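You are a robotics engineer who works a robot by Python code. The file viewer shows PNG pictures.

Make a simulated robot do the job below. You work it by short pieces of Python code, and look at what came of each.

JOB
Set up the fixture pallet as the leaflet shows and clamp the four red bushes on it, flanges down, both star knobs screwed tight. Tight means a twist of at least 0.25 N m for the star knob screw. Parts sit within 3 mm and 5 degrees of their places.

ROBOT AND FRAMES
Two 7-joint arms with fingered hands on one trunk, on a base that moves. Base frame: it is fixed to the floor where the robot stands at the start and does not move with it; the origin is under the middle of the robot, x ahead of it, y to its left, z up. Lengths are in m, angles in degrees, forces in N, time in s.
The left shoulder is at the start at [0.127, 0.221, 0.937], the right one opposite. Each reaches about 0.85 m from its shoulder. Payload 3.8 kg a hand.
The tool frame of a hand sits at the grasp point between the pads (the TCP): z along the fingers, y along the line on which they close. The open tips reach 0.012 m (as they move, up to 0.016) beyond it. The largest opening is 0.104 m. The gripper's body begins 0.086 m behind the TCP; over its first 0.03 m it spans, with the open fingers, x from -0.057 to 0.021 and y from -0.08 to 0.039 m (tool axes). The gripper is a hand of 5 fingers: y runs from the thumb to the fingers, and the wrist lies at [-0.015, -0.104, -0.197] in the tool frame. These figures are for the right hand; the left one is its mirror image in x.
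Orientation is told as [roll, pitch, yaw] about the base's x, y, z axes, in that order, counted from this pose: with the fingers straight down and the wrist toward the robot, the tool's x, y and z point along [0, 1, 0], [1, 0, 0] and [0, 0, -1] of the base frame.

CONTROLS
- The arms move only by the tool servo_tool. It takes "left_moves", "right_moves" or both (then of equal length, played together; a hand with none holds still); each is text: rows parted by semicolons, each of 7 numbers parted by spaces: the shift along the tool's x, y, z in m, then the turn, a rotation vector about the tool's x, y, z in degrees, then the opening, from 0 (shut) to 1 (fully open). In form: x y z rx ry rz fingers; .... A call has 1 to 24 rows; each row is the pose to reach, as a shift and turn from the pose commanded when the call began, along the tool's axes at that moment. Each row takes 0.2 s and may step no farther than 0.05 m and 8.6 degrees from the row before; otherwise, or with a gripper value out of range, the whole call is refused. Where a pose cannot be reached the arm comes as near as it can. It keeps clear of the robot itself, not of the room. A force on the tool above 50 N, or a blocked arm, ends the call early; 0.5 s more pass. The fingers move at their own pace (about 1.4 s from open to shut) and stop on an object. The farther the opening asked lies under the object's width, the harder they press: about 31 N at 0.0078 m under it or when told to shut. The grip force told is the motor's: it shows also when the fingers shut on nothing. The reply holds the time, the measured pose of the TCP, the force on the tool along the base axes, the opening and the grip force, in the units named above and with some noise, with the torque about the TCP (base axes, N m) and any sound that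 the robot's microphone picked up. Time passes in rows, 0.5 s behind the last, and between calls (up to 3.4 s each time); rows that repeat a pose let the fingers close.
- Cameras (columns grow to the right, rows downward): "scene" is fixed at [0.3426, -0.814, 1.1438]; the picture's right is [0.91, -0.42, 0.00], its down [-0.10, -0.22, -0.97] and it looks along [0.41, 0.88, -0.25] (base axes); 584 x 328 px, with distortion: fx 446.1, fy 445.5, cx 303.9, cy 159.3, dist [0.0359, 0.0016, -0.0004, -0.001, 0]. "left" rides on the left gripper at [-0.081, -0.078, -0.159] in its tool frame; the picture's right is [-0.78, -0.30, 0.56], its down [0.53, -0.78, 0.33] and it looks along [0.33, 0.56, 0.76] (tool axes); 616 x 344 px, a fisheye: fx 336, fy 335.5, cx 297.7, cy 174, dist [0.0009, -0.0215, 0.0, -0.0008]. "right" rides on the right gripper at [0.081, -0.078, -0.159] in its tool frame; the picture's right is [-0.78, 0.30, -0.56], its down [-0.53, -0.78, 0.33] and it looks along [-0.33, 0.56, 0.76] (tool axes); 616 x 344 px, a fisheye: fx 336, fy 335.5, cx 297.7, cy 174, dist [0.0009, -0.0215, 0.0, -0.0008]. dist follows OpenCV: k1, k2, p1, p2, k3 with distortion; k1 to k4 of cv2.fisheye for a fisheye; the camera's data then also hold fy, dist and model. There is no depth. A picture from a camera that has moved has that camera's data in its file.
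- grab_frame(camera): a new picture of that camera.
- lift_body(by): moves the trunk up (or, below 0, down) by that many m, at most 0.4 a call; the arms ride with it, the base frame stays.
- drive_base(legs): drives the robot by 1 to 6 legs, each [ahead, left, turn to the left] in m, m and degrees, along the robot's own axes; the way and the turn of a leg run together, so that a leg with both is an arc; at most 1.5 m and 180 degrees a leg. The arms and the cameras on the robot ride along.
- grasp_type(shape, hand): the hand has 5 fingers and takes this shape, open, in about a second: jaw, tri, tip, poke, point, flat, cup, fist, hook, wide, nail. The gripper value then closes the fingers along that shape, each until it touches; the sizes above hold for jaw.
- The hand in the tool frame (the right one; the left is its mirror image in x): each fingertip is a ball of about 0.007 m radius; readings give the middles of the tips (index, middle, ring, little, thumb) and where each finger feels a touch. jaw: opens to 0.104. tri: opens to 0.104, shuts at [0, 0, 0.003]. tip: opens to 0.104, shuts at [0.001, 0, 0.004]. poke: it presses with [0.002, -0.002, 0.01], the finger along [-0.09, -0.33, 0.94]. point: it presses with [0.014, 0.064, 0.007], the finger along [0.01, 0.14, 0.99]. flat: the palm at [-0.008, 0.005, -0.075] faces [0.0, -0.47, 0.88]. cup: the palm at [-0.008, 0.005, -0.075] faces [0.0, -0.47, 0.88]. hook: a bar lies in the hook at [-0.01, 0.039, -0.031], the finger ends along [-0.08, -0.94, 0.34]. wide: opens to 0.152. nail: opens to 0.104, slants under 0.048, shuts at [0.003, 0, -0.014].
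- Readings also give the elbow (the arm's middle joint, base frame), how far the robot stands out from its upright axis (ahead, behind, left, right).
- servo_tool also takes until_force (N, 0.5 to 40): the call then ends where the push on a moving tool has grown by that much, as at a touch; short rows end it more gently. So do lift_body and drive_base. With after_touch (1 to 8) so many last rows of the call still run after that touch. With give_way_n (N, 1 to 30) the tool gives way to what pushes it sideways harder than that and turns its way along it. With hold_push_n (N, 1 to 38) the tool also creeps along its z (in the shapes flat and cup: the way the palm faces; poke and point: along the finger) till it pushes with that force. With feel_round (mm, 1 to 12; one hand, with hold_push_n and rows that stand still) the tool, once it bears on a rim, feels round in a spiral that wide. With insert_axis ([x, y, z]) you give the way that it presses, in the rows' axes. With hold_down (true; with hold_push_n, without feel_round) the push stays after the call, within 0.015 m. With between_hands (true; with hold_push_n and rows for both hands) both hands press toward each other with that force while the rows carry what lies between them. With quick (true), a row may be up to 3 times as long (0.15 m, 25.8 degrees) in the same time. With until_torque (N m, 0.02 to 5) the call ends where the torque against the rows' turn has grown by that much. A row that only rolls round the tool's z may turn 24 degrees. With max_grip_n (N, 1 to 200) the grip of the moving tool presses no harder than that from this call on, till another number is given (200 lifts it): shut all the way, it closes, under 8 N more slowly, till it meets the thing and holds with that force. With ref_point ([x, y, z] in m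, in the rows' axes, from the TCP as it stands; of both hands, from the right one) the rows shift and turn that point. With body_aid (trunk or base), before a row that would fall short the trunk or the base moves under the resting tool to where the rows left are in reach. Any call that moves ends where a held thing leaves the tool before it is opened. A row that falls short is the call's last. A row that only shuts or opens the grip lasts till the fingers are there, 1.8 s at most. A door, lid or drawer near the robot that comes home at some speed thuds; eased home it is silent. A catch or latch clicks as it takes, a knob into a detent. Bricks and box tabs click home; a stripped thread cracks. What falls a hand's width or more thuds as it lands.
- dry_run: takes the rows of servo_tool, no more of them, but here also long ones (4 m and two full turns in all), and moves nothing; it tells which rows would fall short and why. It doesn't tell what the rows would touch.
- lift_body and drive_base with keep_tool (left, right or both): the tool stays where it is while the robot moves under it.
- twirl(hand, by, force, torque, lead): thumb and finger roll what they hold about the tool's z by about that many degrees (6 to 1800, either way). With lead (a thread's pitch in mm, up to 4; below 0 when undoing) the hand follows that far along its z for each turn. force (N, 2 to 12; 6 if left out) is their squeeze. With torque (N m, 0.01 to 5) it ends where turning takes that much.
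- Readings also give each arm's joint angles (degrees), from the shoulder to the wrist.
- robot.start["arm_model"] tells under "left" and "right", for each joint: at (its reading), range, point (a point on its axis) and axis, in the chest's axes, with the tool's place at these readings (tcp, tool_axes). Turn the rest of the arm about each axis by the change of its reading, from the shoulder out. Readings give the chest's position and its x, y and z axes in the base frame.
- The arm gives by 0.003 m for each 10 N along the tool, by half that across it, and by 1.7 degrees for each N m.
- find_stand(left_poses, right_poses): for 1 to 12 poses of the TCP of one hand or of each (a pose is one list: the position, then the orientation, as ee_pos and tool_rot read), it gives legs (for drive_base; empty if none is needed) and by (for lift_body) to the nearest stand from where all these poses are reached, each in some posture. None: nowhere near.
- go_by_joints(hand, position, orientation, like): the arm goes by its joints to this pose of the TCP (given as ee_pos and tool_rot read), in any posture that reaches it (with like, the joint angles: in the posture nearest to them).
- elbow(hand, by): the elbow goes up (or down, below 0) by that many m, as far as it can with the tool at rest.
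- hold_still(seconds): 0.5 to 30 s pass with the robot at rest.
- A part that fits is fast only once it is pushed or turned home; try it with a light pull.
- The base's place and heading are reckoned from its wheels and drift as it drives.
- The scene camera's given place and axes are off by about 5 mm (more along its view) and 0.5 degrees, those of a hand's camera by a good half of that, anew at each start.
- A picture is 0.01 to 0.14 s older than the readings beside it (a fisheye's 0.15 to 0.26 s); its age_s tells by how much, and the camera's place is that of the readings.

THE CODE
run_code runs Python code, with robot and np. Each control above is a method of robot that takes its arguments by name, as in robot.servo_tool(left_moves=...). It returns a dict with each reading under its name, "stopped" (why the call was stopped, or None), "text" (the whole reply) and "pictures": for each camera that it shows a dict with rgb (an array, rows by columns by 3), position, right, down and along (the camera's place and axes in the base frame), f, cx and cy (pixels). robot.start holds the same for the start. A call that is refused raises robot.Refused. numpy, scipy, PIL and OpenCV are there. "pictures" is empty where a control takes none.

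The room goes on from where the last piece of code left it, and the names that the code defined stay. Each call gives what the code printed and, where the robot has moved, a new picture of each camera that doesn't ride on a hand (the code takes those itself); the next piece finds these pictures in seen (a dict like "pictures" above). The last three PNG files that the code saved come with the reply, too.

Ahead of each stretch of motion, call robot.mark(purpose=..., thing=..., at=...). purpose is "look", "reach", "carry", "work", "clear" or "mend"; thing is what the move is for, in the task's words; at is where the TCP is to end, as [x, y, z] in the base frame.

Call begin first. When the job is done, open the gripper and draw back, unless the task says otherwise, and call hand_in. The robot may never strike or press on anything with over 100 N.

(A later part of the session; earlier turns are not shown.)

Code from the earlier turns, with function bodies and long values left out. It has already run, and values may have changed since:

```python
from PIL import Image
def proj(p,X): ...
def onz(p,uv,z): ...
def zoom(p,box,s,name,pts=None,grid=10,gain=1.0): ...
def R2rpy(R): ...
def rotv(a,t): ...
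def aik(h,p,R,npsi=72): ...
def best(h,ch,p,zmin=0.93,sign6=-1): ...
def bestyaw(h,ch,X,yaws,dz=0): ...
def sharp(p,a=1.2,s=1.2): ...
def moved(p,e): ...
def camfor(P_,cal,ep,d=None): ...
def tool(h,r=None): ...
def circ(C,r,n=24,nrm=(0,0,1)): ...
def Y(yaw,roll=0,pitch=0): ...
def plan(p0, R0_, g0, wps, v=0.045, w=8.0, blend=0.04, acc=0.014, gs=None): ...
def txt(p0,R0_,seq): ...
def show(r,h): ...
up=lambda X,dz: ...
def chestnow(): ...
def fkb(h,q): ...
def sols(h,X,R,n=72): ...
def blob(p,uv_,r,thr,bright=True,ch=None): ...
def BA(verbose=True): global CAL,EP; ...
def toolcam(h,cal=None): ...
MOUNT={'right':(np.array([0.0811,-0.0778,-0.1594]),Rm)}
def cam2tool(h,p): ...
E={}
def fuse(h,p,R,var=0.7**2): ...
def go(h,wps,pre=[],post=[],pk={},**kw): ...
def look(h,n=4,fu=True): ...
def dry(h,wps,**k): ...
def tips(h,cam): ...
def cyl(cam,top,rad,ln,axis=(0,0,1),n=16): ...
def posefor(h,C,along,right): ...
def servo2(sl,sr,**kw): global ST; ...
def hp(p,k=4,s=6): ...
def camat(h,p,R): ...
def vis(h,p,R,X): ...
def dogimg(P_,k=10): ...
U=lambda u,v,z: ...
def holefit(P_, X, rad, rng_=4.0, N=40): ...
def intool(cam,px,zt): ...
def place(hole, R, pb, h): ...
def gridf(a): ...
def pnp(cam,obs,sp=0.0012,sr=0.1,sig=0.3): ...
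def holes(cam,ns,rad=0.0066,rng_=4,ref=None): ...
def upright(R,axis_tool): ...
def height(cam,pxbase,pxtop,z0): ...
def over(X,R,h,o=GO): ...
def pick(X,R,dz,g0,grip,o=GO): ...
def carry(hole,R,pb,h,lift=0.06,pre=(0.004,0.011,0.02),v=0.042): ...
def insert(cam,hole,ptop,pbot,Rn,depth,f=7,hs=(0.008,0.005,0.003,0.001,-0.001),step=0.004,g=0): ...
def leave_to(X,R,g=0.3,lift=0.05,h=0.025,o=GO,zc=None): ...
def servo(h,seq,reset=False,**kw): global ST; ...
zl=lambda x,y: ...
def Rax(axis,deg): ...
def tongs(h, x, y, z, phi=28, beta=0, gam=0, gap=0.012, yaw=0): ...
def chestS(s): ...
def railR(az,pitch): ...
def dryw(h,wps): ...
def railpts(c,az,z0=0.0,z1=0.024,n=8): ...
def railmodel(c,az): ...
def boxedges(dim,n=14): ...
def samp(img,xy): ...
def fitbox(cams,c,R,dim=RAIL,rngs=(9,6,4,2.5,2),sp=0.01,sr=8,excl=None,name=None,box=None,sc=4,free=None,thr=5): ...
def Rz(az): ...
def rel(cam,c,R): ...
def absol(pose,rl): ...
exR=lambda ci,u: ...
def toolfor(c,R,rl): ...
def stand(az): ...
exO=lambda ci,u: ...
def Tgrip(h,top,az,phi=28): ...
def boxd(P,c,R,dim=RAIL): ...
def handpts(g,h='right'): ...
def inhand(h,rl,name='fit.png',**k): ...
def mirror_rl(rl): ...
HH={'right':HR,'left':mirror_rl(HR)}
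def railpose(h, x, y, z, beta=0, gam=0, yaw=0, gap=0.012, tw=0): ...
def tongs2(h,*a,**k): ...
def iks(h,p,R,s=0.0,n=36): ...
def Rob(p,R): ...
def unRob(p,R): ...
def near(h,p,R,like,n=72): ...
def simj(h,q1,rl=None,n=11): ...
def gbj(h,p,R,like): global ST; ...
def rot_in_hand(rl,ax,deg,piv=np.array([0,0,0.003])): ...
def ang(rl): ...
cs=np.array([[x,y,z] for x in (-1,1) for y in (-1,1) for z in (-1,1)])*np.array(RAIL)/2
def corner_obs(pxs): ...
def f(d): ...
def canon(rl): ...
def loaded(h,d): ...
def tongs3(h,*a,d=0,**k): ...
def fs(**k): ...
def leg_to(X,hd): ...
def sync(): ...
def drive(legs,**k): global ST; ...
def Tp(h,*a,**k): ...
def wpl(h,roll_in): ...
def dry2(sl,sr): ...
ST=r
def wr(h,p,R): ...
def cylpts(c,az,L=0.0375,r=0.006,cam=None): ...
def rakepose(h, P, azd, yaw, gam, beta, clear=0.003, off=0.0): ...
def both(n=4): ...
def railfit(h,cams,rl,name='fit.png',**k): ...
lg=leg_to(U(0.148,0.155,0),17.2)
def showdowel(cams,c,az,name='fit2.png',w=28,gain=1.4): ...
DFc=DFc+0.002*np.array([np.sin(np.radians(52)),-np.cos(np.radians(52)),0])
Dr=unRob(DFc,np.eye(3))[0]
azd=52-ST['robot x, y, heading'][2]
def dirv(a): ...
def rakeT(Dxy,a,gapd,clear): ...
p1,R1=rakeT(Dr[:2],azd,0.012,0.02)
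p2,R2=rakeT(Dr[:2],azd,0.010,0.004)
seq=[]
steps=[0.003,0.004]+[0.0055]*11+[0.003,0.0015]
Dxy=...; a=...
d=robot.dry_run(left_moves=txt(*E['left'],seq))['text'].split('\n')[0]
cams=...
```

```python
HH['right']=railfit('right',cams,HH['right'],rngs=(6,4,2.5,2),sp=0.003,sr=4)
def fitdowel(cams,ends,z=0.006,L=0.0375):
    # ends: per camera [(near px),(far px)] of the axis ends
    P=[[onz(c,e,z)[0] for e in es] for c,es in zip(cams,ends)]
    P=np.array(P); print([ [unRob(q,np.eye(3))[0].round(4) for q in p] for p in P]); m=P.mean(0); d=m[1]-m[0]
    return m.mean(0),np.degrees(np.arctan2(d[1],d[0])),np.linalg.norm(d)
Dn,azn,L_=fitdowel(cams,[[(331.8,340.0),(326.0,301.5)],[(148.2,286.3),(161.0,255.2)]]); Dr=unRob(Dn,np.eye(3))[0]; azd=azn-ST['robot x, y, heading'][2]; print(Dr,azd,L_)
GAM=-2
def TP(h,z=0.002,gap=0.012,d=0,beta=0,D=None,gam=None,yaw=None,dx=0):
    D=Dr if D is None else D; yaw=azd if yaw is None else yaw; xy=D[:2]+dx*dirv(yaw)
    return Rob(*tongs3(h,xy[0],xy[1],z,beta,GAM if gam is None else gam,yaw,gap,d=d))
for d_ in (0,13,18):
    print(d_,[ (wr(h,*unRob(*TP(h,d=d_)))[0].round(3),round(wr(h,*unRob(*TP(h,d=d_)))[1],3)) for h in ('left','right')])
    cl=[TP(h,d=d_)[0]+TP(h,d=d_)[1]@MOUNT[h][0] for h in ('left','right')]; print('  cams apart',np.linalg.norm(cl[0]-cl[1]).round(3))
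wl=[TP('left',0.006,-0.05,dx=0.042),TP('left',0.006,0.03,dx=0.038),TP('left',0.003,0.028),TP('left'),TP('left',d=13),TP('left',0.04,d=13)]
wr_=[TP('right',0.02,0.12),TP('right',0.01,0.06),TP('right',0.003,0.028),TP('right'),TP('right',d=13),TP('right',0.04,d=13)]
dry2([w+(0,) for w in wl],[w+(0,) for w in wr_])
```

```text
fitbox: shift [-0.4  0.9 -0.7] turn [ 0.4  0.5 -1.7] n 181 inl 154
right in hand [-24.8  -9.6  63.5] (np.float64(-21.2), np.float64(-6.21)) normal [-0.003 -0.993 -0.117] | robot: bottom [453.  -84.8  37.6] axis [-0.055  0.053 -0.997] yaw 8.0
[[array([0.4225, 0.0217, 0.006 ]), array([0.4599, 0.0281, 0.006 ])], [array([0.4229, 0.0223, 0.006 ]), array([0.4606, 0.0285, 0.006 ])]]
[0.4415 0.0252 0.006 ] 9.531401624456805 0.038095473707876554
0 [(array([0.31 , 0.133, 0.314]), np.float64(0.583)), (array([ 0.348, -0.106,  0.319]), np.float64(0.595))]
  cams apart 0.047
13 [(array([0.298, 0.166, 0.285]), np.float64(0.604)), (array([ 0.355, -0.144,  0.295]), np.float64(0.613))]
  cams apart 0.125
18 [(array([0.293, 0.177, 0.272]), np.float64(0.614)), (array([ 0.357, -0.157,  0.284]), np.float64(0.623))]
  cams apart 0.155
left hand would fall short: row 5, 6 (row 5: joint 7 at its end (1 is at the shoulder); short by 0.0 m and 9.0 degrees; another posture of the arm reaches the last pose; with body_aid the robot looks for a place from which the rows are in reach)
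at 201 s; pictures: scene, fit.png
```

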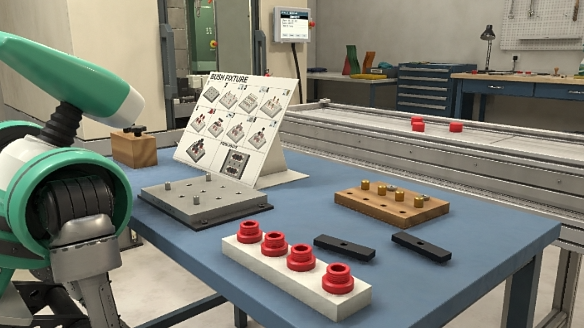

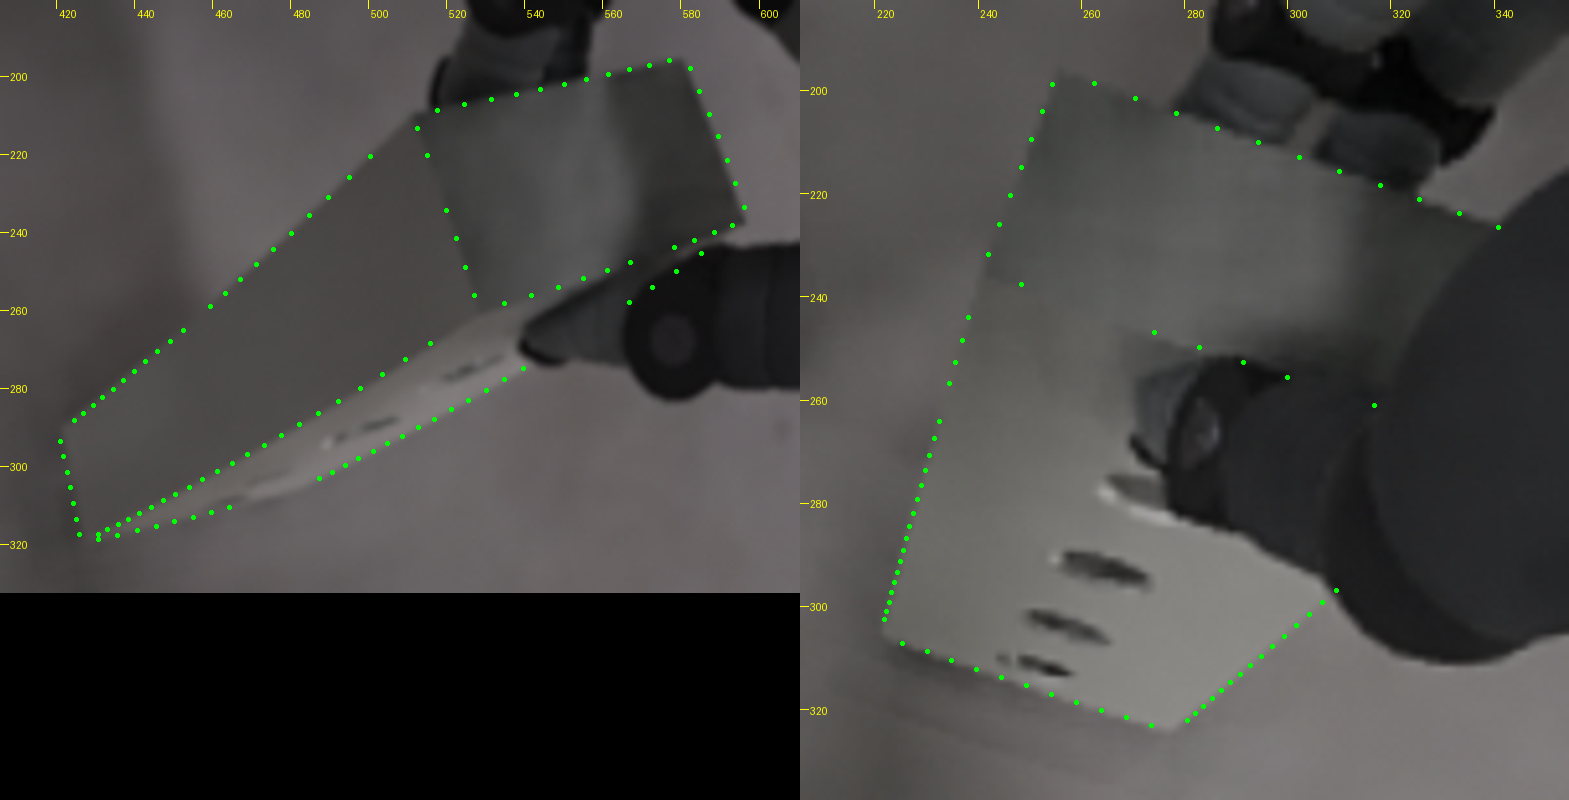

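```python
def lst(h,pose,n=18,fil=lambda q:q[1]<90 and abs(q[2])<100):
    Q,El,mg=sols(h,*pose,n)
    for q,e,m in zip(Q,El,mg):
        if fil(q): print('   ',q.round(0),unRob(e,np.eye(3))[0].round(2),m.round(0))
print('now'); lst('left',E['left'])
print('unloaded'); lst('left',TP('left'))
print('loaded'); lst('left',TP('left',d=13))
print('right loaded'); lst('right',TP('right',d=13))
```

```text
now
    [  28.  -11.   -2.   43.  152.   -2. -123.] [0.17 0.16 0.58] 12.0
    [ 29.  -3. -20.  43. -95.  -7. 142.] [0.17 0.19 0.58] 20.0
    [ 33.   3. -38.  43. -79. -13. 145.] [0.19 0.22 0.58] 26.0
    [ 38.   9. -58.  43. -67. -20. 152.] [0.21 0.24 0.58] 20.0
    [ 46.  12. -77.  43. -56. -26. 160.] [0.24 0.25 0.59] 12.0
    [ 54.  12. -97.  43. -45. -31. 169.] [0.26 0.25 0.6 ] 3.0
    [ 29. -18.  17.  43.  91.  -8. -81.] [0.17 0.14 0.59] 5.0
    [ 28. -11.  -2.  43. -28.   2.  57.] [0.17 0.16 0.58] 12.0
    [ 29.  -3. -20.  43.  85.   7. -38.] [0.17 0.19 0.58] 20.0
    [ 33.   3. -38.  43. 101.  13. -35.] [0.19 0.22 0.58] 26.0
    [ 38.   9. -58.  43. 113.  20. -28.] [0.21 0.24 0.58] 32.0
    [ 46.  12. -77.  43. 124.  26. -20.] [0.24 0.25 0.59] 35.0
    [ 54.  12. -97.  43. 135.  31. -11.] [0.26 0.25 0.6 ] 29.0
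    [ 29. -18.  17.  43. -89.   8.  99.] [0.17 0.14 0.59] 5.0
unloaded
    [  19.   -8.   -3.   51.  145.   -4. -116.] [0.13 0.18 0.58] 15.0
    [  21.    1.  -20.   51. -109.   -7.  155.] [0.13 0.21 0.58] 17.0
    [ 25.   9. -39.  51. -85. -15. 150.] [0.15 0.24 0.58] 22.0
    [ 32.  15. -58.  51. -72. -23. 155.] [0.18 0.27 0.58] 17.0
    [ 41.  18. -78.  51. -60. -30. 162.] [0.21 0.28 0.59] 10.0
    [ 20. -17.  16.  51.  95. -11. -85.] [0.13 0.14 0.59] 6.0
    [ 19.  -8.  -3.  51. -35.   4.  64.] [0.13 0.18 0.58] 15.0
    [ 21.   1. -20.  51.  71.   7. -25.] [0.13 0.21 0.58] 24.0
    [ 25.   9. -39.  51.  95.  15. -30.] [0.15 0.24 0.58] 32.0
    [ 32.  15. -58.  51. 108.  23. -25.] [0.18 0.27 0.58] 38.0
    [ 41.  18. -78.  51. 120.  30. -18.] [0.21 0.28 0.59] 41.0
    [ 51.  18. -99.  51. 131.  37.  -9.] [0.25 0.28 0.6 ] 33.0
    [ 20. -17.  16.  51. -85.  11.  95.] [0.13 0.14 0.59] 6.0
loaded
    [  25.   -5.   -1.   38.  140.  -22. -103.] [0.15 0.19 0.58] 18.0
    [  29.    8.  -39.   38. -150.  -21. -136.] [0.17 0.24 0.58] 14.0
    [  34.   12.  -58.   38. -121.  -25. -148.] [0.19 0.26 0.58] 24.0
    [  41.   15.  -79.   38.  -98.  -31. -152.] [0.21 0.26 0.59] 20.0
    [  48.   15.  -99.   38.  -79.  -37. -152.] [0.23 0.26 0.59] 20.0
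    [ 29. -18.  38.  38.  92. -33. -92.] [0.17 0.15 0.59] 5.0
    [ 26. -12.  18.  38. 113. -27. -95.] [0.16 0.17 0.58] 11.0
    [ 25.  -5.  -1.  38. -40.  22.  77.] [0.15 0.19 0.58] 18.0
    [ 26.   2. -19.  38.  -6.  20.  61.] [0.16 0.22 0.58] 25.0
    [ 29.   8. -39.  38.  30.  21.  44.] [0.17 0.24 0.58] 31.0
    [ 34.  12. -58.  38.  59.  25.  32.] [0.19 0.26 0.58] 35.0
    [ 41.  15. -79.  38.  82.  31.  28.] [0.21 0.26 0.59] 36.0
    [ 48.  15. -99.  38. 101.  37.  28.] [0.23 0.26 0.59] 36.0
    [ 29. -18.  38.  38. -88.  33.  88.] [0.17 0.15 0.59] 5.0
    [ 26. -12.  18.  38. -67.  27.  85.] [0.16 0.17 0.58] 11.0
right loaded
    [ 35.  -8.   0.  28. 107. -27. -98.] [ 0.2  -0.18  0.59] 15.0
    [ 36. -13.  20.  28.  87. -32. -97.] [ 0.21 -0.17  0.59] 10.0
    [ 39. -17.  40.  28.  69. -36. -99.] [ 0.21 -0.15  0.59] 6.0
    [  43.  -21.   61.   28.   52.  -40. -103.] [ 0.23 -0.14  0.6 ] 2.0
    [  52.    7.  -98.   28. -113.  -26. -145.] [ 0.26 -0.23  0.6 ] 26.0
    [  47.    7.  -78.   28. -138.  -22. -138.] [ 0.24 -0.23  0.59] 26.0
    [  38.    2.  -38.   28.  160.  -20. -114.] [ 0.21 -0.21  0.58] 4.0
    [  36.   -3.  -19.   28.  131.  -23. -104.] [ 0.21 -0.2   0.58] 20.0
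    [ 35.  -8.   0.  28. -73.  27.  82.] [ 0.2  -0.18  0.59] 15.0
    [ 36. -13.  20.  28. -93.  32.  83.] [ 0.21 -0.17  0.59] 10.0
    [  39.  -17.   40.   28. -111.   36.   81.] [ 0.21 -0.15  0.59] 6.0
    [  43.  -21.   61.   28. -128.   40.   77.] [ 0.23 -0.14  0.6 ] 2.0
    [ 52.   7. -98.  28.  67.  26.  35.] [ 0.26 -0.23  0.6 ] 26.0
    [ 47.   7. -78.  28.  42.  22.  42.] [ 0.24 -0.23  0.59] 26.0
    [ 42.   5. -58.  28.  12.  20.  53.] [ 0.23 -0.22  0.59] 26.0
    [ 38.   2. -38.  28. -20.  20.  66.] [ 0.21 -0.21  0.58] 25.0
    [ 36.  -3. -19.  28. -49.  23.  76.] [ 0.21 -0.2   0.58] 20.0
at 201 s; pictures: none, as the robot has not moved
```

```python
def short(t):
    t=[l for l in t.split('\n') if 'fingertips at' not in l]; return ' | '.join(l[:130] for l in t)
def drL(wl): return short(robot.dry_run(left_moves=txt(*E['left'],[w+(0,) for w in wl]))['text'])
def drR(wl): return short(robot.dry_run(right_moves=txt(*E['right'],[w+(0,) for w in wl]))['text'])
def upw(h): return [TP(h,0.003,0.028),TP(h),TP(h,d=13),TP(h,0.04,d=14,beta=8),TP(h,0.12,d=15,beta=10),TP(h,0.25,d=17,beta=10),TP(h,0.36,d=19,beta=10,dx=0.02)]
for z1 in (0.03,0.06):
  for gam1 in (-2,-10):
    for b1 in (0,8,14):
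        wl=[TP('left',0.02,-0.05,dx=0.042),TP('left',z1,0.03,dx=0.025,gam=gam1,beta=b1*0.5),TP('left',z1*0.7,0.05,beta=b1,gam=gam1*0.5)]+upw('left')
        print(z1,gam1,b1,drL(wl))
print(drR([TP('right',0.02,0.12),TP('right',0.01,0.06)]+upw('right')))
```

```text
0.03 -2 0 left hand would fall short: row 6, 7, 8, 9 (row 6: joint 7 at its end (1 is at the shoulder); short by 0.001 m and 9.0 degrees; an
0.03 -2 8 left hand would fall short: row 3, 6, 7, 8, 9 (row 3: joint 7 at its end (1 is at the shoulder); short by 0.016 m and 2.0 degrees;
0.03 -2 14 left hand would fall short: row 3, 4, 6, 7, 8, 9 (row 3: joint 7 at its end (1 is at the shoulder); short by 0.04 m and 7.0 degree
0.03 -10 0 left hand would fall short: row 6, 7, 8, 9 (row 6: joint 7 at its end (1 is at the shoulder); short by 0.001 m and 9.0 degrees; an
0.03 -10 8 left hand would fall short: row 6, 7, 8, 9 (row 6: joint 7 at its end (1 is at the shoulder); short by 0.0 m and 9.0 degrees; anot
0.03 -10 14 left hand would fall short: row 4 (row 4: the arm would meet the robot's body; short by 0.031 m and 10.0 degrees; another posture 
0.06 -2 0 left hand would fall short: row 6, 7, 8, 9 (row 6: joint 7 at its end (1 is at the shoulder); short by 0.001 m and 9.0 degrees; an
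0.06 -2 8 left hand would fall short: row 6, 7, 8, 9 (row 6: joint 7 at its end (1 is at the shoulder); short by 0.0 m and 9.0 degrees; anot
0.06 -2 14 left hand would fall short: row 4 (row 4: the arm would meet the robot's body; short by 0.041 m and 11.0 degrees; another posture 
0.06 -10 0 left hand would fall short: row 6, 7, 8, 9 (row 6: joint 7 at its end (1 is at the shoulder); short by 0.0 m and 9.0 degrees; anot
0.06 -10 8 left hand would fall short: row 6, 7, 8, 9 (row 6: joint 7 at its end (1 is at the shoulder); short by 0.0 m and 9.0 degrees; anot
0.06 -10 14 left hand would fall short: row 4, 5 (row 4: the arm would meet the robot's body; short by 0.023 m and 7.0 degrees; another postur
every row is in reach
at 201 s; pictures: scene
```

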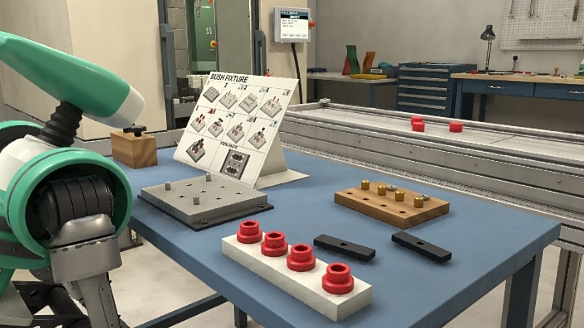

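```python
for b in (0,4,7):
    print(b); lst('left',TP('left',0.04,0.07,beta=b),n=24,fil=lambda q:q[1]<90 and -70<q[2]<10 and abs(q[4])<100 and abs(q[6])<100)
```

```text
0
    [10. -5. -3. 69. 33. -7. -2.] [0.08 0.19 0.59] 18.0
    [ 12.   4. -15.  69. -26.  -7.  70.] [0.09 0.23 0.59] 27.0
    [ 11. -14.   9.  69.  54. -13. -36.] [0.08 0.15 0.59] 9.0
4
    [ 11.  -3.  -2.  67.  70.  -9. -36.] [0.08 0.2  0.59] 20.0
    [ 12.   5. -14.  67.  35.  -2.  13.] [0.09 0.24 0.59] 28.0
7
    [ 12.  -2.  -1.  64.  88. -12. -51.] [0.09 0.21 0.59] 21.0
    [ 16.  14. -26.  64.  67.   4.  -3.] [0.11 0.28 0.59] 37.0
    [ 21.  21. -40.  64.  91.  11. -15.] [0.13 0.31 0.59] 44.0
at 201 s; pictures: none, as the robot has not moved
```

```python
p0,R_=E['left']; bk=np.r_[dirv(azn),0]
ph,Rh=TP('left',0.04,0.07,beta=6)
robot.mark(purpose="mend",thing="dropped dowel",at=[float(x) for x in ph])
seq=[(p0+0.003*bk+[0,0,0.001],R_,0)]+plan(p0+0.003*bk+[0,0,0.001],R_,0,[(p0+0.006*bk+[0,0,0.02],R_,0),(p0+0.002*bk+[0,0,0.045]+0.015*np.r_[dirv(azn+90),0],R_,0)],acc=0.008,blend=0.01)
servo('left',seq,reset=True)
q1=near('left',ph,Rh,[16,14,-26,64,60,4,0],n=144); print(q1.round(0))
q0=np.array(ST['left_joint angles'])
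for t in np.linspace(0,1,9):
    p,R,pts=fkb('left',q0*(1-t)+q1*t); c,Rr=absol((p,R),HH['left']); cr,Rq=unRob(c,Rr); P=cr+cs@Rq.T
    print(unRob(p,R)[0].round(3),R2rpy(R).round(0),'tip',(cr+Rq[:,0]*0.078).round(3),'zmin',P[:,2].min().round(3),'ymin',P[:,1].min().round(3))
```

```text
t 203.7 left [0.5364 0.3885 0.1919] [-29.1, 3.4, 37.7] F [-0.2, 0.5, -2.7] T [0.04, 0.02, -0.01] gap 0.0184 grip 23.7 q [33.5, 19.7, -56.3, 65.6, -42.0, -25.4, 126.9] stopped: None
    left_touch: [[-0.0104, 0.0097, 0.0019], [0.0113, 0.013, 0.0028], -, -, [0.0008, -0.0148, -0.0011]]
    left joints allow a turn about the tool's z of: [10.0, -130.0]
    meas-aim mm [-0.7  0.2 -0.1] deg [-0.03 -0.01  0.03] meas-chain [-1.  -0.1  0.6]
[ 14.  10. -20.  65.  48.   1.   8.]
[0.48  0.055 0.193] [-29.   3.  38.] tip [0.473 0.044 0.051] zmin 0.05 ymin 0.014
[0.462 0.052 0.183] [-28.   8.  36.] tip [0.444 0.039 0.043] zmin 0.041 ymin 0.01
[0.448 0.047 0.179] [-29.  11.  33.] tip [0.422 0.032 0.04 ] zmin 0.036 ymin 0.002
[0.438 0.044 0.178] [-31.  13.  31.] tip [0.409 0.023 0.04 ] zmin 0.035 ymin -0.005
[0.432 0.044 0.179] [-34.  13.  30.] tip [0.404 0.018 0.042] zmin 0.036 ymin -0.01
[0.431 0.049 0.181] [-35.  11.  30.] tip [0.407 0.02  0.044] zmin 0.037 ymin -0.008
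[0.432 0.061 0.182] [-36.   9.  31.] tip [0.415 0.031 0.044] zmin 0.038 ymin 0.002
[0.434 0.082 0.181] [-36.   6.  34.] tip [0.425 0.053 0.042] zmin 0.037 ymin 0.024
[0.433 0.11  0.177] [-34.   3.  37.] tip [0.431 0.087 0.037] zmin 0.034 ymin 0.058
at 204 s; pictures: scene
```

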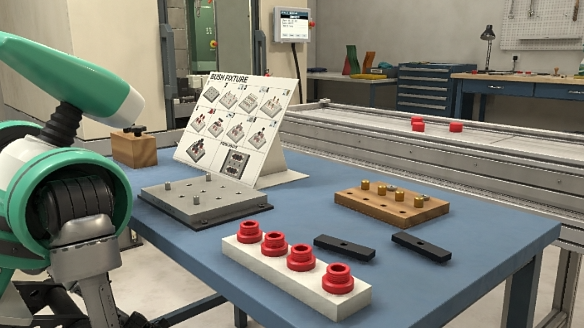

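```python
q1=near('left',ph,Rh,[17,16,-30,65,78,6,-10],n=144); print(q1.round(0))
gbj('left',ph,Rh,q1)
cams=both(6)
HH['left']=railfit('left',cams,HH['left'],rngs=(6,4,2.5,2),sp=0.003,sr=4)
HH['right']=railfit('right',cams,HH['right'],rngs=(6,4,2.5,2),sp=0.003,sr=4,name='fit3.png')
showdowel(cams,Dn,azn,w=45)
print(drL(upw('left')))
dry2([w+(0,) for w in [TP('left',0.02,0.05,beta=3)]+upw('left')],[w+(0,) for w in [TP('right',0.015,0.08)]+upw('right')])
print(ST['left_fingertips'],ST['right_fingertips'])
```

```text
[ 14.  11. -22.  65.  77.   2. -19.]
t 207.5 left [0.4763 0.4266 0.1783] [-34.1, 3.0, 37.3] F [-0.2, -1.2, -2.4] T [0.03, 0.0, 0.0] gap 0.0185 grip 24.0 q [13.1, 9.2, -18.7, 66.0, 64.3, -0.2, -9.9] stopped: None
    left_touch: [[-0.0097, 0.0098, 0.0012], [0.0121, 0.013, 0.0028], -, -, [0.0018, -0.0153, -0.0007]]
fitbox: shift [-4.2  2.7 -2.8] turn [ 0.5  2.  -0. ] n 185 inl 164
left in hand [30.3 -3.6 59.2] (np.float64(30.3), np.float64(-1.46)) normal [ 0.14  -0.984 -0.111] | robot: bottom [425.8  91.6  35. ] axis [-0.049 -0.089 -0.995] yaw 9.7
fitbox: shift [ 0.5  0.7 -1.1] turn [0.  0.3 0.2] n 175 inl 155
right in hand [-24.9  -8.9  64.8] (np.float64(-21.11), np.float64(-6.45)) normal [-0.005 -0.992 -0.122] | robot: bottom [453.4 -84.1  36.7] axis [-0.059  0.055 -0.997] yaw 8.3
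every row is in reach
every row is in reach
[[-0.0076, 0.012, 0.0034], [0.0112, 0.0164, 0.0028], [0.0249, -0.0056, -0.0662], [0.0375, -0.0045, -0.0695], [0.0015, -0.0157, 0.0022]] [[0.0078, 0.0143, 0.0024], [-0.0089, 0.0152, 0.0026], [-0.0251, -0.0031, -0.0665], [-0.0373, -0.0049, -0.0708], [0.0002, -0.0158, 0.0012]]
at 207 s; pictures: scene, fit.png, fit3.png, fit2.png
```

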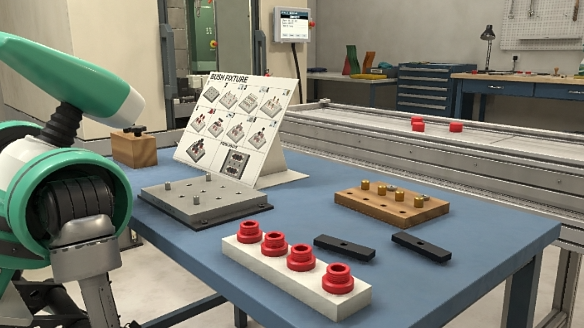

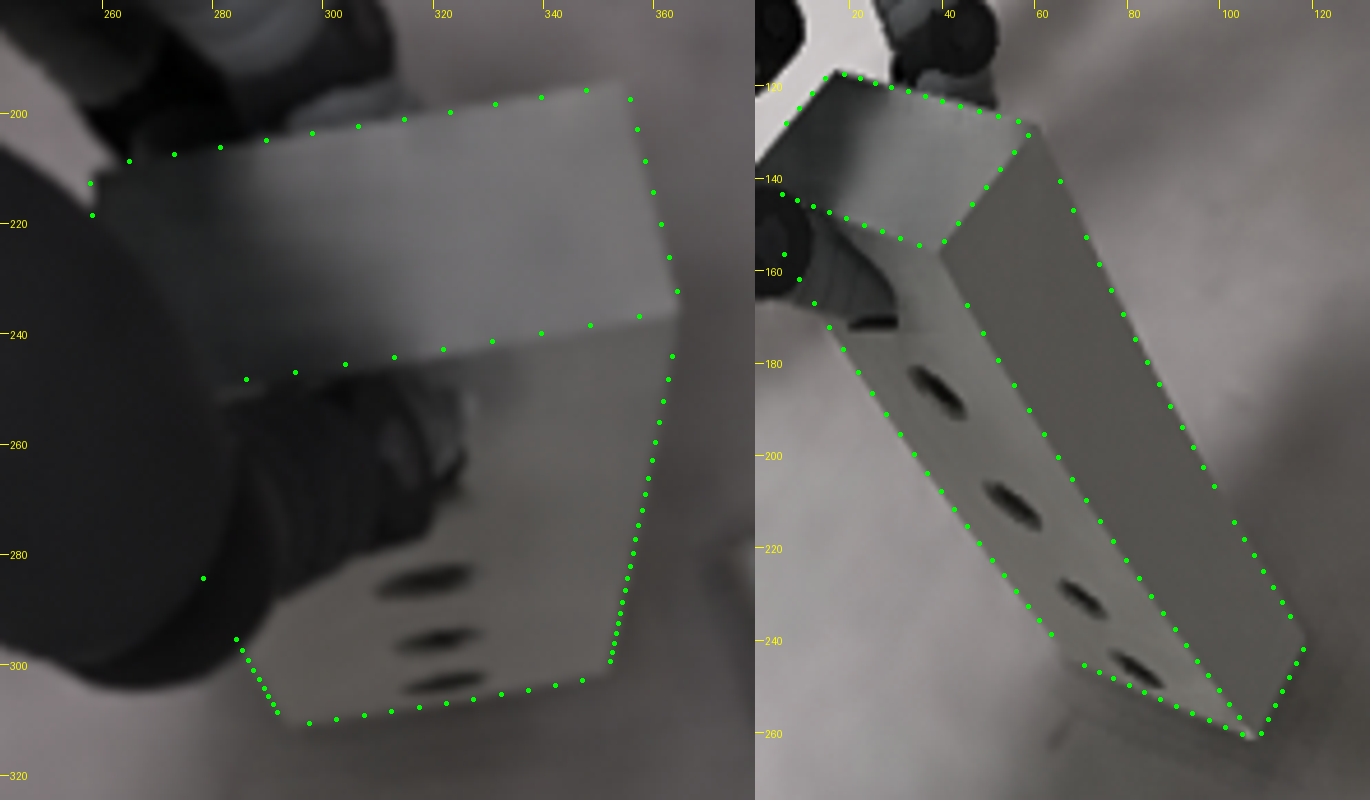

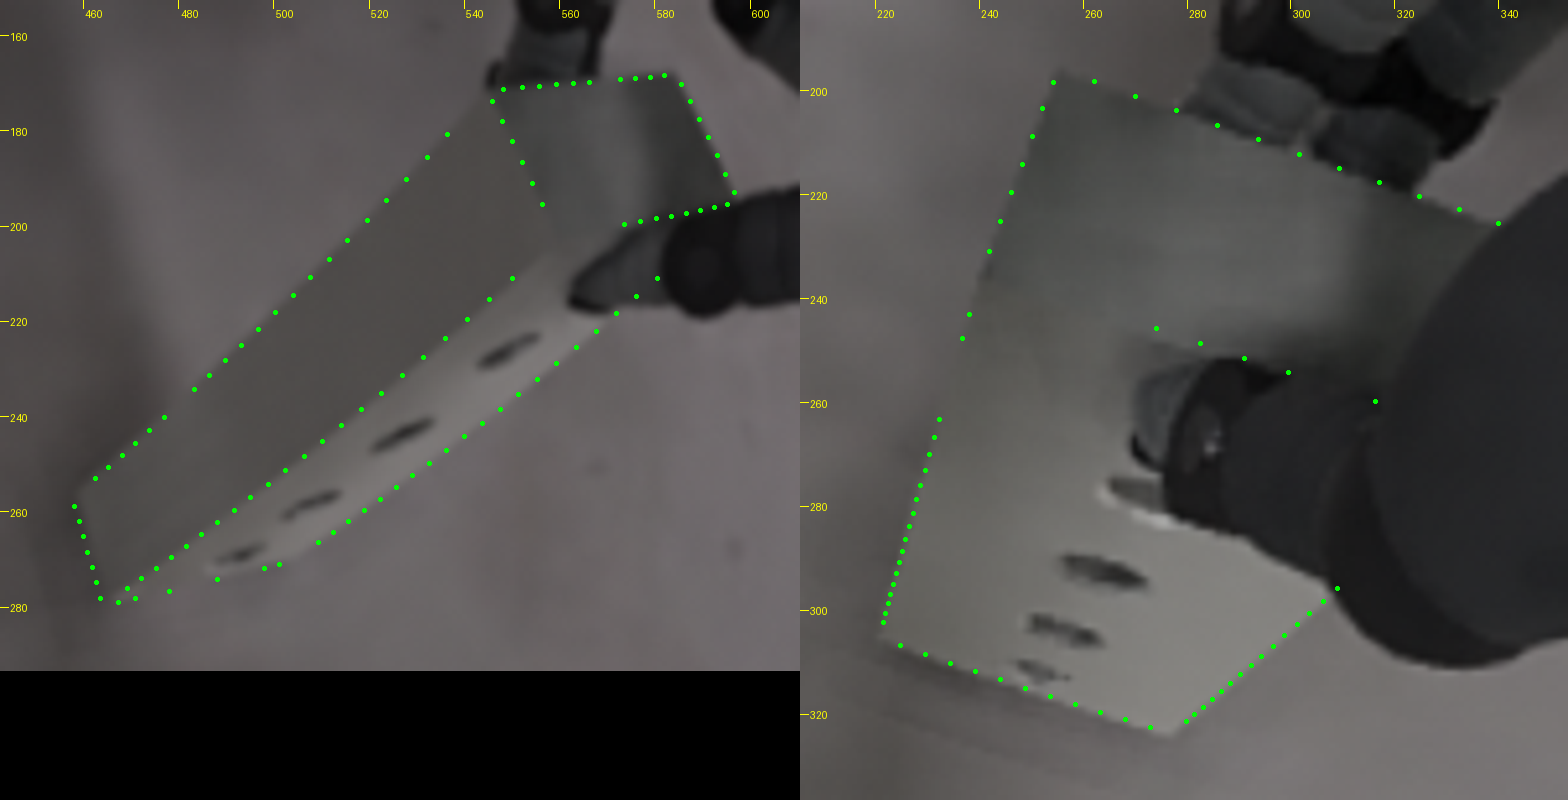

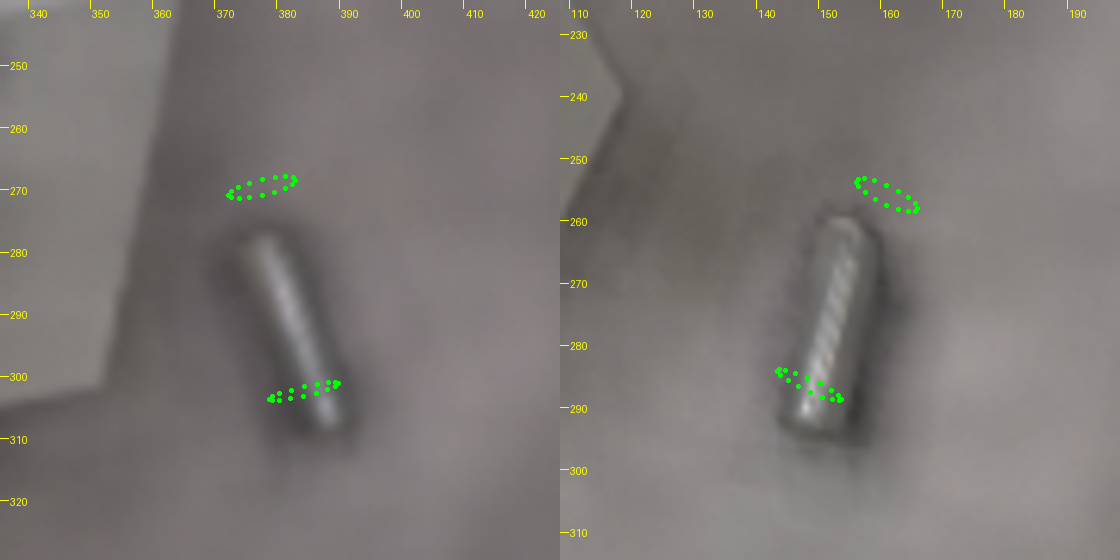

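```python
Dn,azn,L_=fitdowel(cams,[[(387.5,308.8),(376.3,277.0)],[(149.0,293.3),(155.0,260.5)]]); Dr=unRob(Dn,np.eye(3))[0]; azd=azn-ST['robot x, y, heading'][2]; print(Dr,azd,L_)
showdowel(cams,Dn,azn,w=45)
for d_ in (0,13,18):
    print(d_,[ (wr(h,*unRob(*TP(h,d=d_)))[0].round(3),round(wr(h,*unRob(*TP(h,d=d_)))[1],3)) for h in ('left','right')])
    cl=[TP(h,d=d_)[0]+TP(h,d=d_)[1]@MOUNT[h][0] for h in ('left','right')]; print('  cams apart',np.linalg.norm(cl[0]-cl[1]).round(3))
dry2([w+(0,) for w in [TP('left',0.02,0.05,beta=3)]+upw('left')],[w+(0,) for w in [TP('right',0.015,0.08)]+upw('right')])
```

```text
[[array([0.4159, 0.0188, 0.006 ]), array([0.4516, 0.0301, 0.006 ])], [array([0.4167, 0.0178, 0.006 ]), array([0.4519, 0.0313, 0.006 ])]]
[0.434  0.0245 0.006 ] 19.312409076845846 0.037582104757261245
0 [(array([0.283, 0.109, 0.311]), np.float64(0.584)), (array([ 0.362, -0.121,  0.32 ]), np.float64(0.596))]
  cams apart 0.047
13 [(array([0.266, 0.138, 0.281]), np.float64(0.604)), (array([ 0.375, -0.157,  0.296]), np.float64(0.617))]
  cams apart 0.126
18 [(array([0.26 , 0.148, 0.268]), np.float64(0.615)), (array([ 0.379, -0.169,  0.285]), np.float64(0.629))]
  cams apart 0.156
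left hand would fall short: row 4, 5 (row 4: the arm would meet the robot's body; short by 0.001 m and 11.0 degrees; another posture of the arm reaches the last pose; with body_aid the robot looks for a place from which the rows are in reach)
at 207 s; pictures: scene, fit2.png
```

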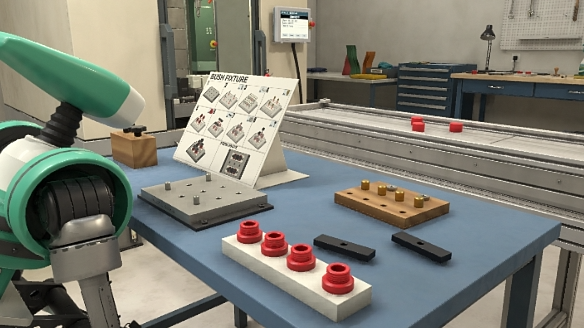

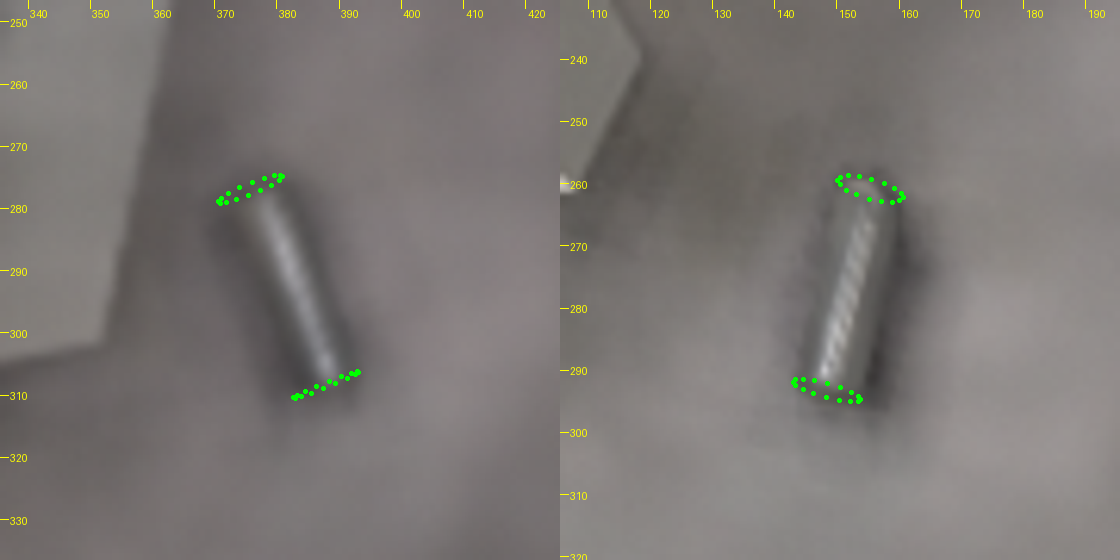

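```python
azd0=azd; azd=6.0; GAM=-3
HH['left']=rot_in_hand(HH['left'],[0,1,0],-0.8); HH['right']=rot_in_hand(HH['right'],[0,1,0],0.5)
for d_ in (0,13,18):
    print(d_,[ (wr(h,*unRob(*TP(h,d=d_)))[0].round(3),round(wr(h,*unRob(*TP(h,d=d_)))[1],3)) for h in ('left','right')])
ok=dry2([w+(0,) for w in [TP('left',0.02,0.05,beta=3)]+upw('left')],[w+(0,) for w in [TP('right',0.015,0.08)]+upw('right')])
sl_=plan(*E['left'],0,[TP('left',0.02,0.05,beta=3)+(0,),TP('left',0.004,0.036)+(0,)],v=0.014,w=2,acc=0.004,blend=0.02)
sr_=plan(*E['right'],0,[TP('right',0.012,0.07)+(0,),TP('right',0.004,0.036)+(0,)],v=0.016,w=2,acc=0.005,blend=0.02); print(len(sl_),len(sr_))
if ok and dry2(sl_,sr_):
    robot.mark(purpose="mend",thing="dropped dowel",at=[float(x) for x in sr_[-1][0]])
    servo2(sl_+[sl_[-1]],sr_+[sr_[-1]])
    cams=both(6)
    HH['left']=railfit('left',cams,HH['left'],rngs=(6,4,2.5,2),sp=0.003,sr=4)
    HH['right']=railfit('right',cams,HH['right'],rngs=(6,4,2.5,2),sp=0.003,sr=4,name='fit3.png')
    showdowel(cams,Dn,azn,w=45)
```

```text
0 [(array([0.312, 0.14 , 0.314]), np.float64(0.582)), (array([ 0.336, -0.098,  0.323]), np.float64(0.589))]
13 [(array([0.302, 0.173, 0.285]), np.float64(0.604)), (array([ 0.34 , -0.137,  0.299]), np.float64(0.605))]
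18 [(array([0.298, 0.184, 0.272]), np.float64(0.615)), (array([ 0.341, -0.15 ,  0.288]), np.float64(0.615))]
right hand would fall short: row 4, 5, 6 (row 4: joint 7 at its end (1 is at the shoulder); short by 0.0 m and 6.0 degrees; another posture of the arm reaches the last pose; with body_aid the robot looks for a place from which the rows are in reach)
7 8
at 207 s; pictures: scene
```

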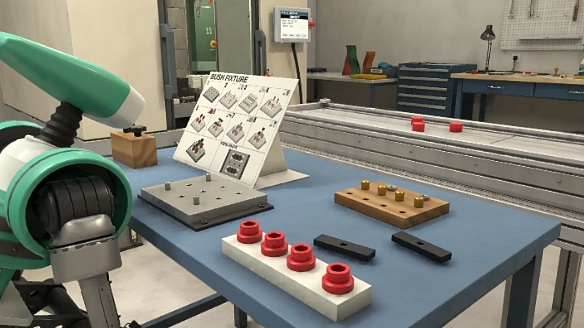

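```python
GM={'left':-3,'right':0}
def TPh(h,*a,**k): k.setdefault('gam',GM[h]); return TP(h,*a,**k)
def upw(h): return [TPh(h,0.001,0.02),TPh(h,0.001),TPh(h,0.001,d=6),TPh(h,0.001,d=13),TPh(h,0.02,d=14,beta=2),TPh(h,0.05,d=14,beta=8),TPh(h,0.12,d=15,beta=10),TPh(h,0.25,d=17,beta=10),TPh(h,0.36,d=19,beta=10,dx=0.02)]
for g in (2,1,0,-1,-2):
    for b in (0,3):
        GM['right']=g
        sr_=plan(*E['right'],0,[TPh('right',0.012,0.07,beta=b)+(0,),TPh('right',0.004,0.036,beta=b/3)+(0,)],v=0.016,w=2,acc=0.005,blend=0.02)
        print(g,b,drR([s[:2] for s in sr_]+upw('right')),round(wr('right',*unRob(*TPh('right',d=15)))[1],3))
print(drL([s[:2] for s in sl_]+upw('left')))
```

```text
2 0 every row is in reach 0.612
2 3 every row is in reach 0.612
1 0 every row is in reach 0.611
1 3 every row is in reach 0.611
0 0 every row is in reach 0.61
0 3 every row is in reach 0.61
-1 0 every row is in reach 0.61
-1 3 every row is in reach 0.61
-2 0 right hand would fall short: row 12, 13, 14, 15 (row 12: joint 7 at its end (1 is at the shoulder); short by 0.001 m and 6.0 degre 0.609
-2 3 every row is in reach 0.609
every row is in reach
at 207 s; pictures: scene
```

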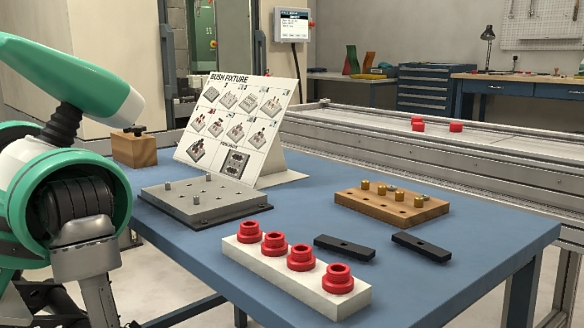

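```python
GM={'left':-1.5,'right':0}
sl_=plan(*E['left'],0,[TPh('left',0.02,0.05,beta=3)+(0,),TPh('left',0.004,0.036)+(0,)],v=0.014,w=2,acc=0.004,blend=0.02)
sr_=plan(*E['right'],0,[TPh('right',0.012,0.07,beta=2)+(0,),TPh('right',0.004,0.036)+(0,)],v=0.016,w=2,acc=0.005,blend=0.02)
if dry2(sl_+[sl_[-1]]*(len(sr_)-len(sl_))+[w+(0,) for w in upw('left')],sr_+[w+(0,) for w in upw('right')]):
    robot.mark(purpose="mend",thing="dropped dowel",at=[float(x) for x in sr_[-1][0]])
    servo2(sl_+[sl_[-1]],sr_+[sr_[-1]])
    cams=both(6)
    HH['left']=railfit('left',cams,HH['left'],rngs=(6,4,2.5,2),sp=0.003,sr=4)
    HH['right']=railfit('right',cams,HH['right'],rngs=(6,4,2.5,2),sp=0.003,sr=4,name='fit3.png')
    showdowel(cams,Dn,azn,w=45)
```

```text
every row is in reach
t 210.9 left [0.4868 0.3951 0.1475] [-29.5, 0.0, 33.6] F [-0.3, -0.4, -3.0] T [0.02, 0.0, -0.03] gap 0.018 grip 24.1 q [21.1, 6.7, -28.2, 52.7, 62.9, 8.8, -9.9] stopped: None
    left_touch: [[-0.0097, 0.0092, -0.0012], [0.0078, 0.0132, 0.0036], -, -, [0.0005, -0.0145, -0.0002]]
    left joints allow a turn about the tool's z of: [50.0, 0.0]
    right joints allow a turn about the tool's z of: [0.0, -60.0]
t 210.9 right [0.5213 0.3041 0.1519] [20.5, -6.3, 20.6] F [0.1, 0.5, -2.2] T [0.03, 0.01, -0.01] gap 0.0187 grip 23.5 q [29.4, 8.6, -46.7, 50.2, 82.5, 12.1, -35.6] stopped: None
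    right_touch: [[0.0089, 0.0114, 0.0024], [-0.0089, 0.0114, 0.0016], -, -, [-0.0004, -0.0159, 0.0009]]
    left joints allow a turn about the tool's z of: [50.0, 0.0]
    right joints allow a turn about the tool's z of: [0.0, -60.0]
fitbox: shift [1.2 0.3 0.3] turn [ 0.6 -1.1 -1. ] n 175 inl 154
left in hand [29.  -2.4 59.6] (np.float64(29.39), np.float64(-0.21)) normal [ 0.167 -0.981 -0.098] | robot: bottom [432.1  70.    3.9] axis [-0.004 -0.001 -1.   ] yaw 5.0
fitbox: shift [-0.9  0.3 -0.1] turn [ 0.3  0.1 -0.7] n 153 inl 128
right in hand [-23.8  -9.7  65.3] (np.float64(-20.3), np.float64(-6.45)) normal [ 0.004 -0.993 -0.118] | robot: bottom [437.4 -20.2   4.2] axis [-0.001  0.005 -1.   ] yaw 5.3
at 211 s; pictures: scene, fit.png, fit3.png, fit2.png
```

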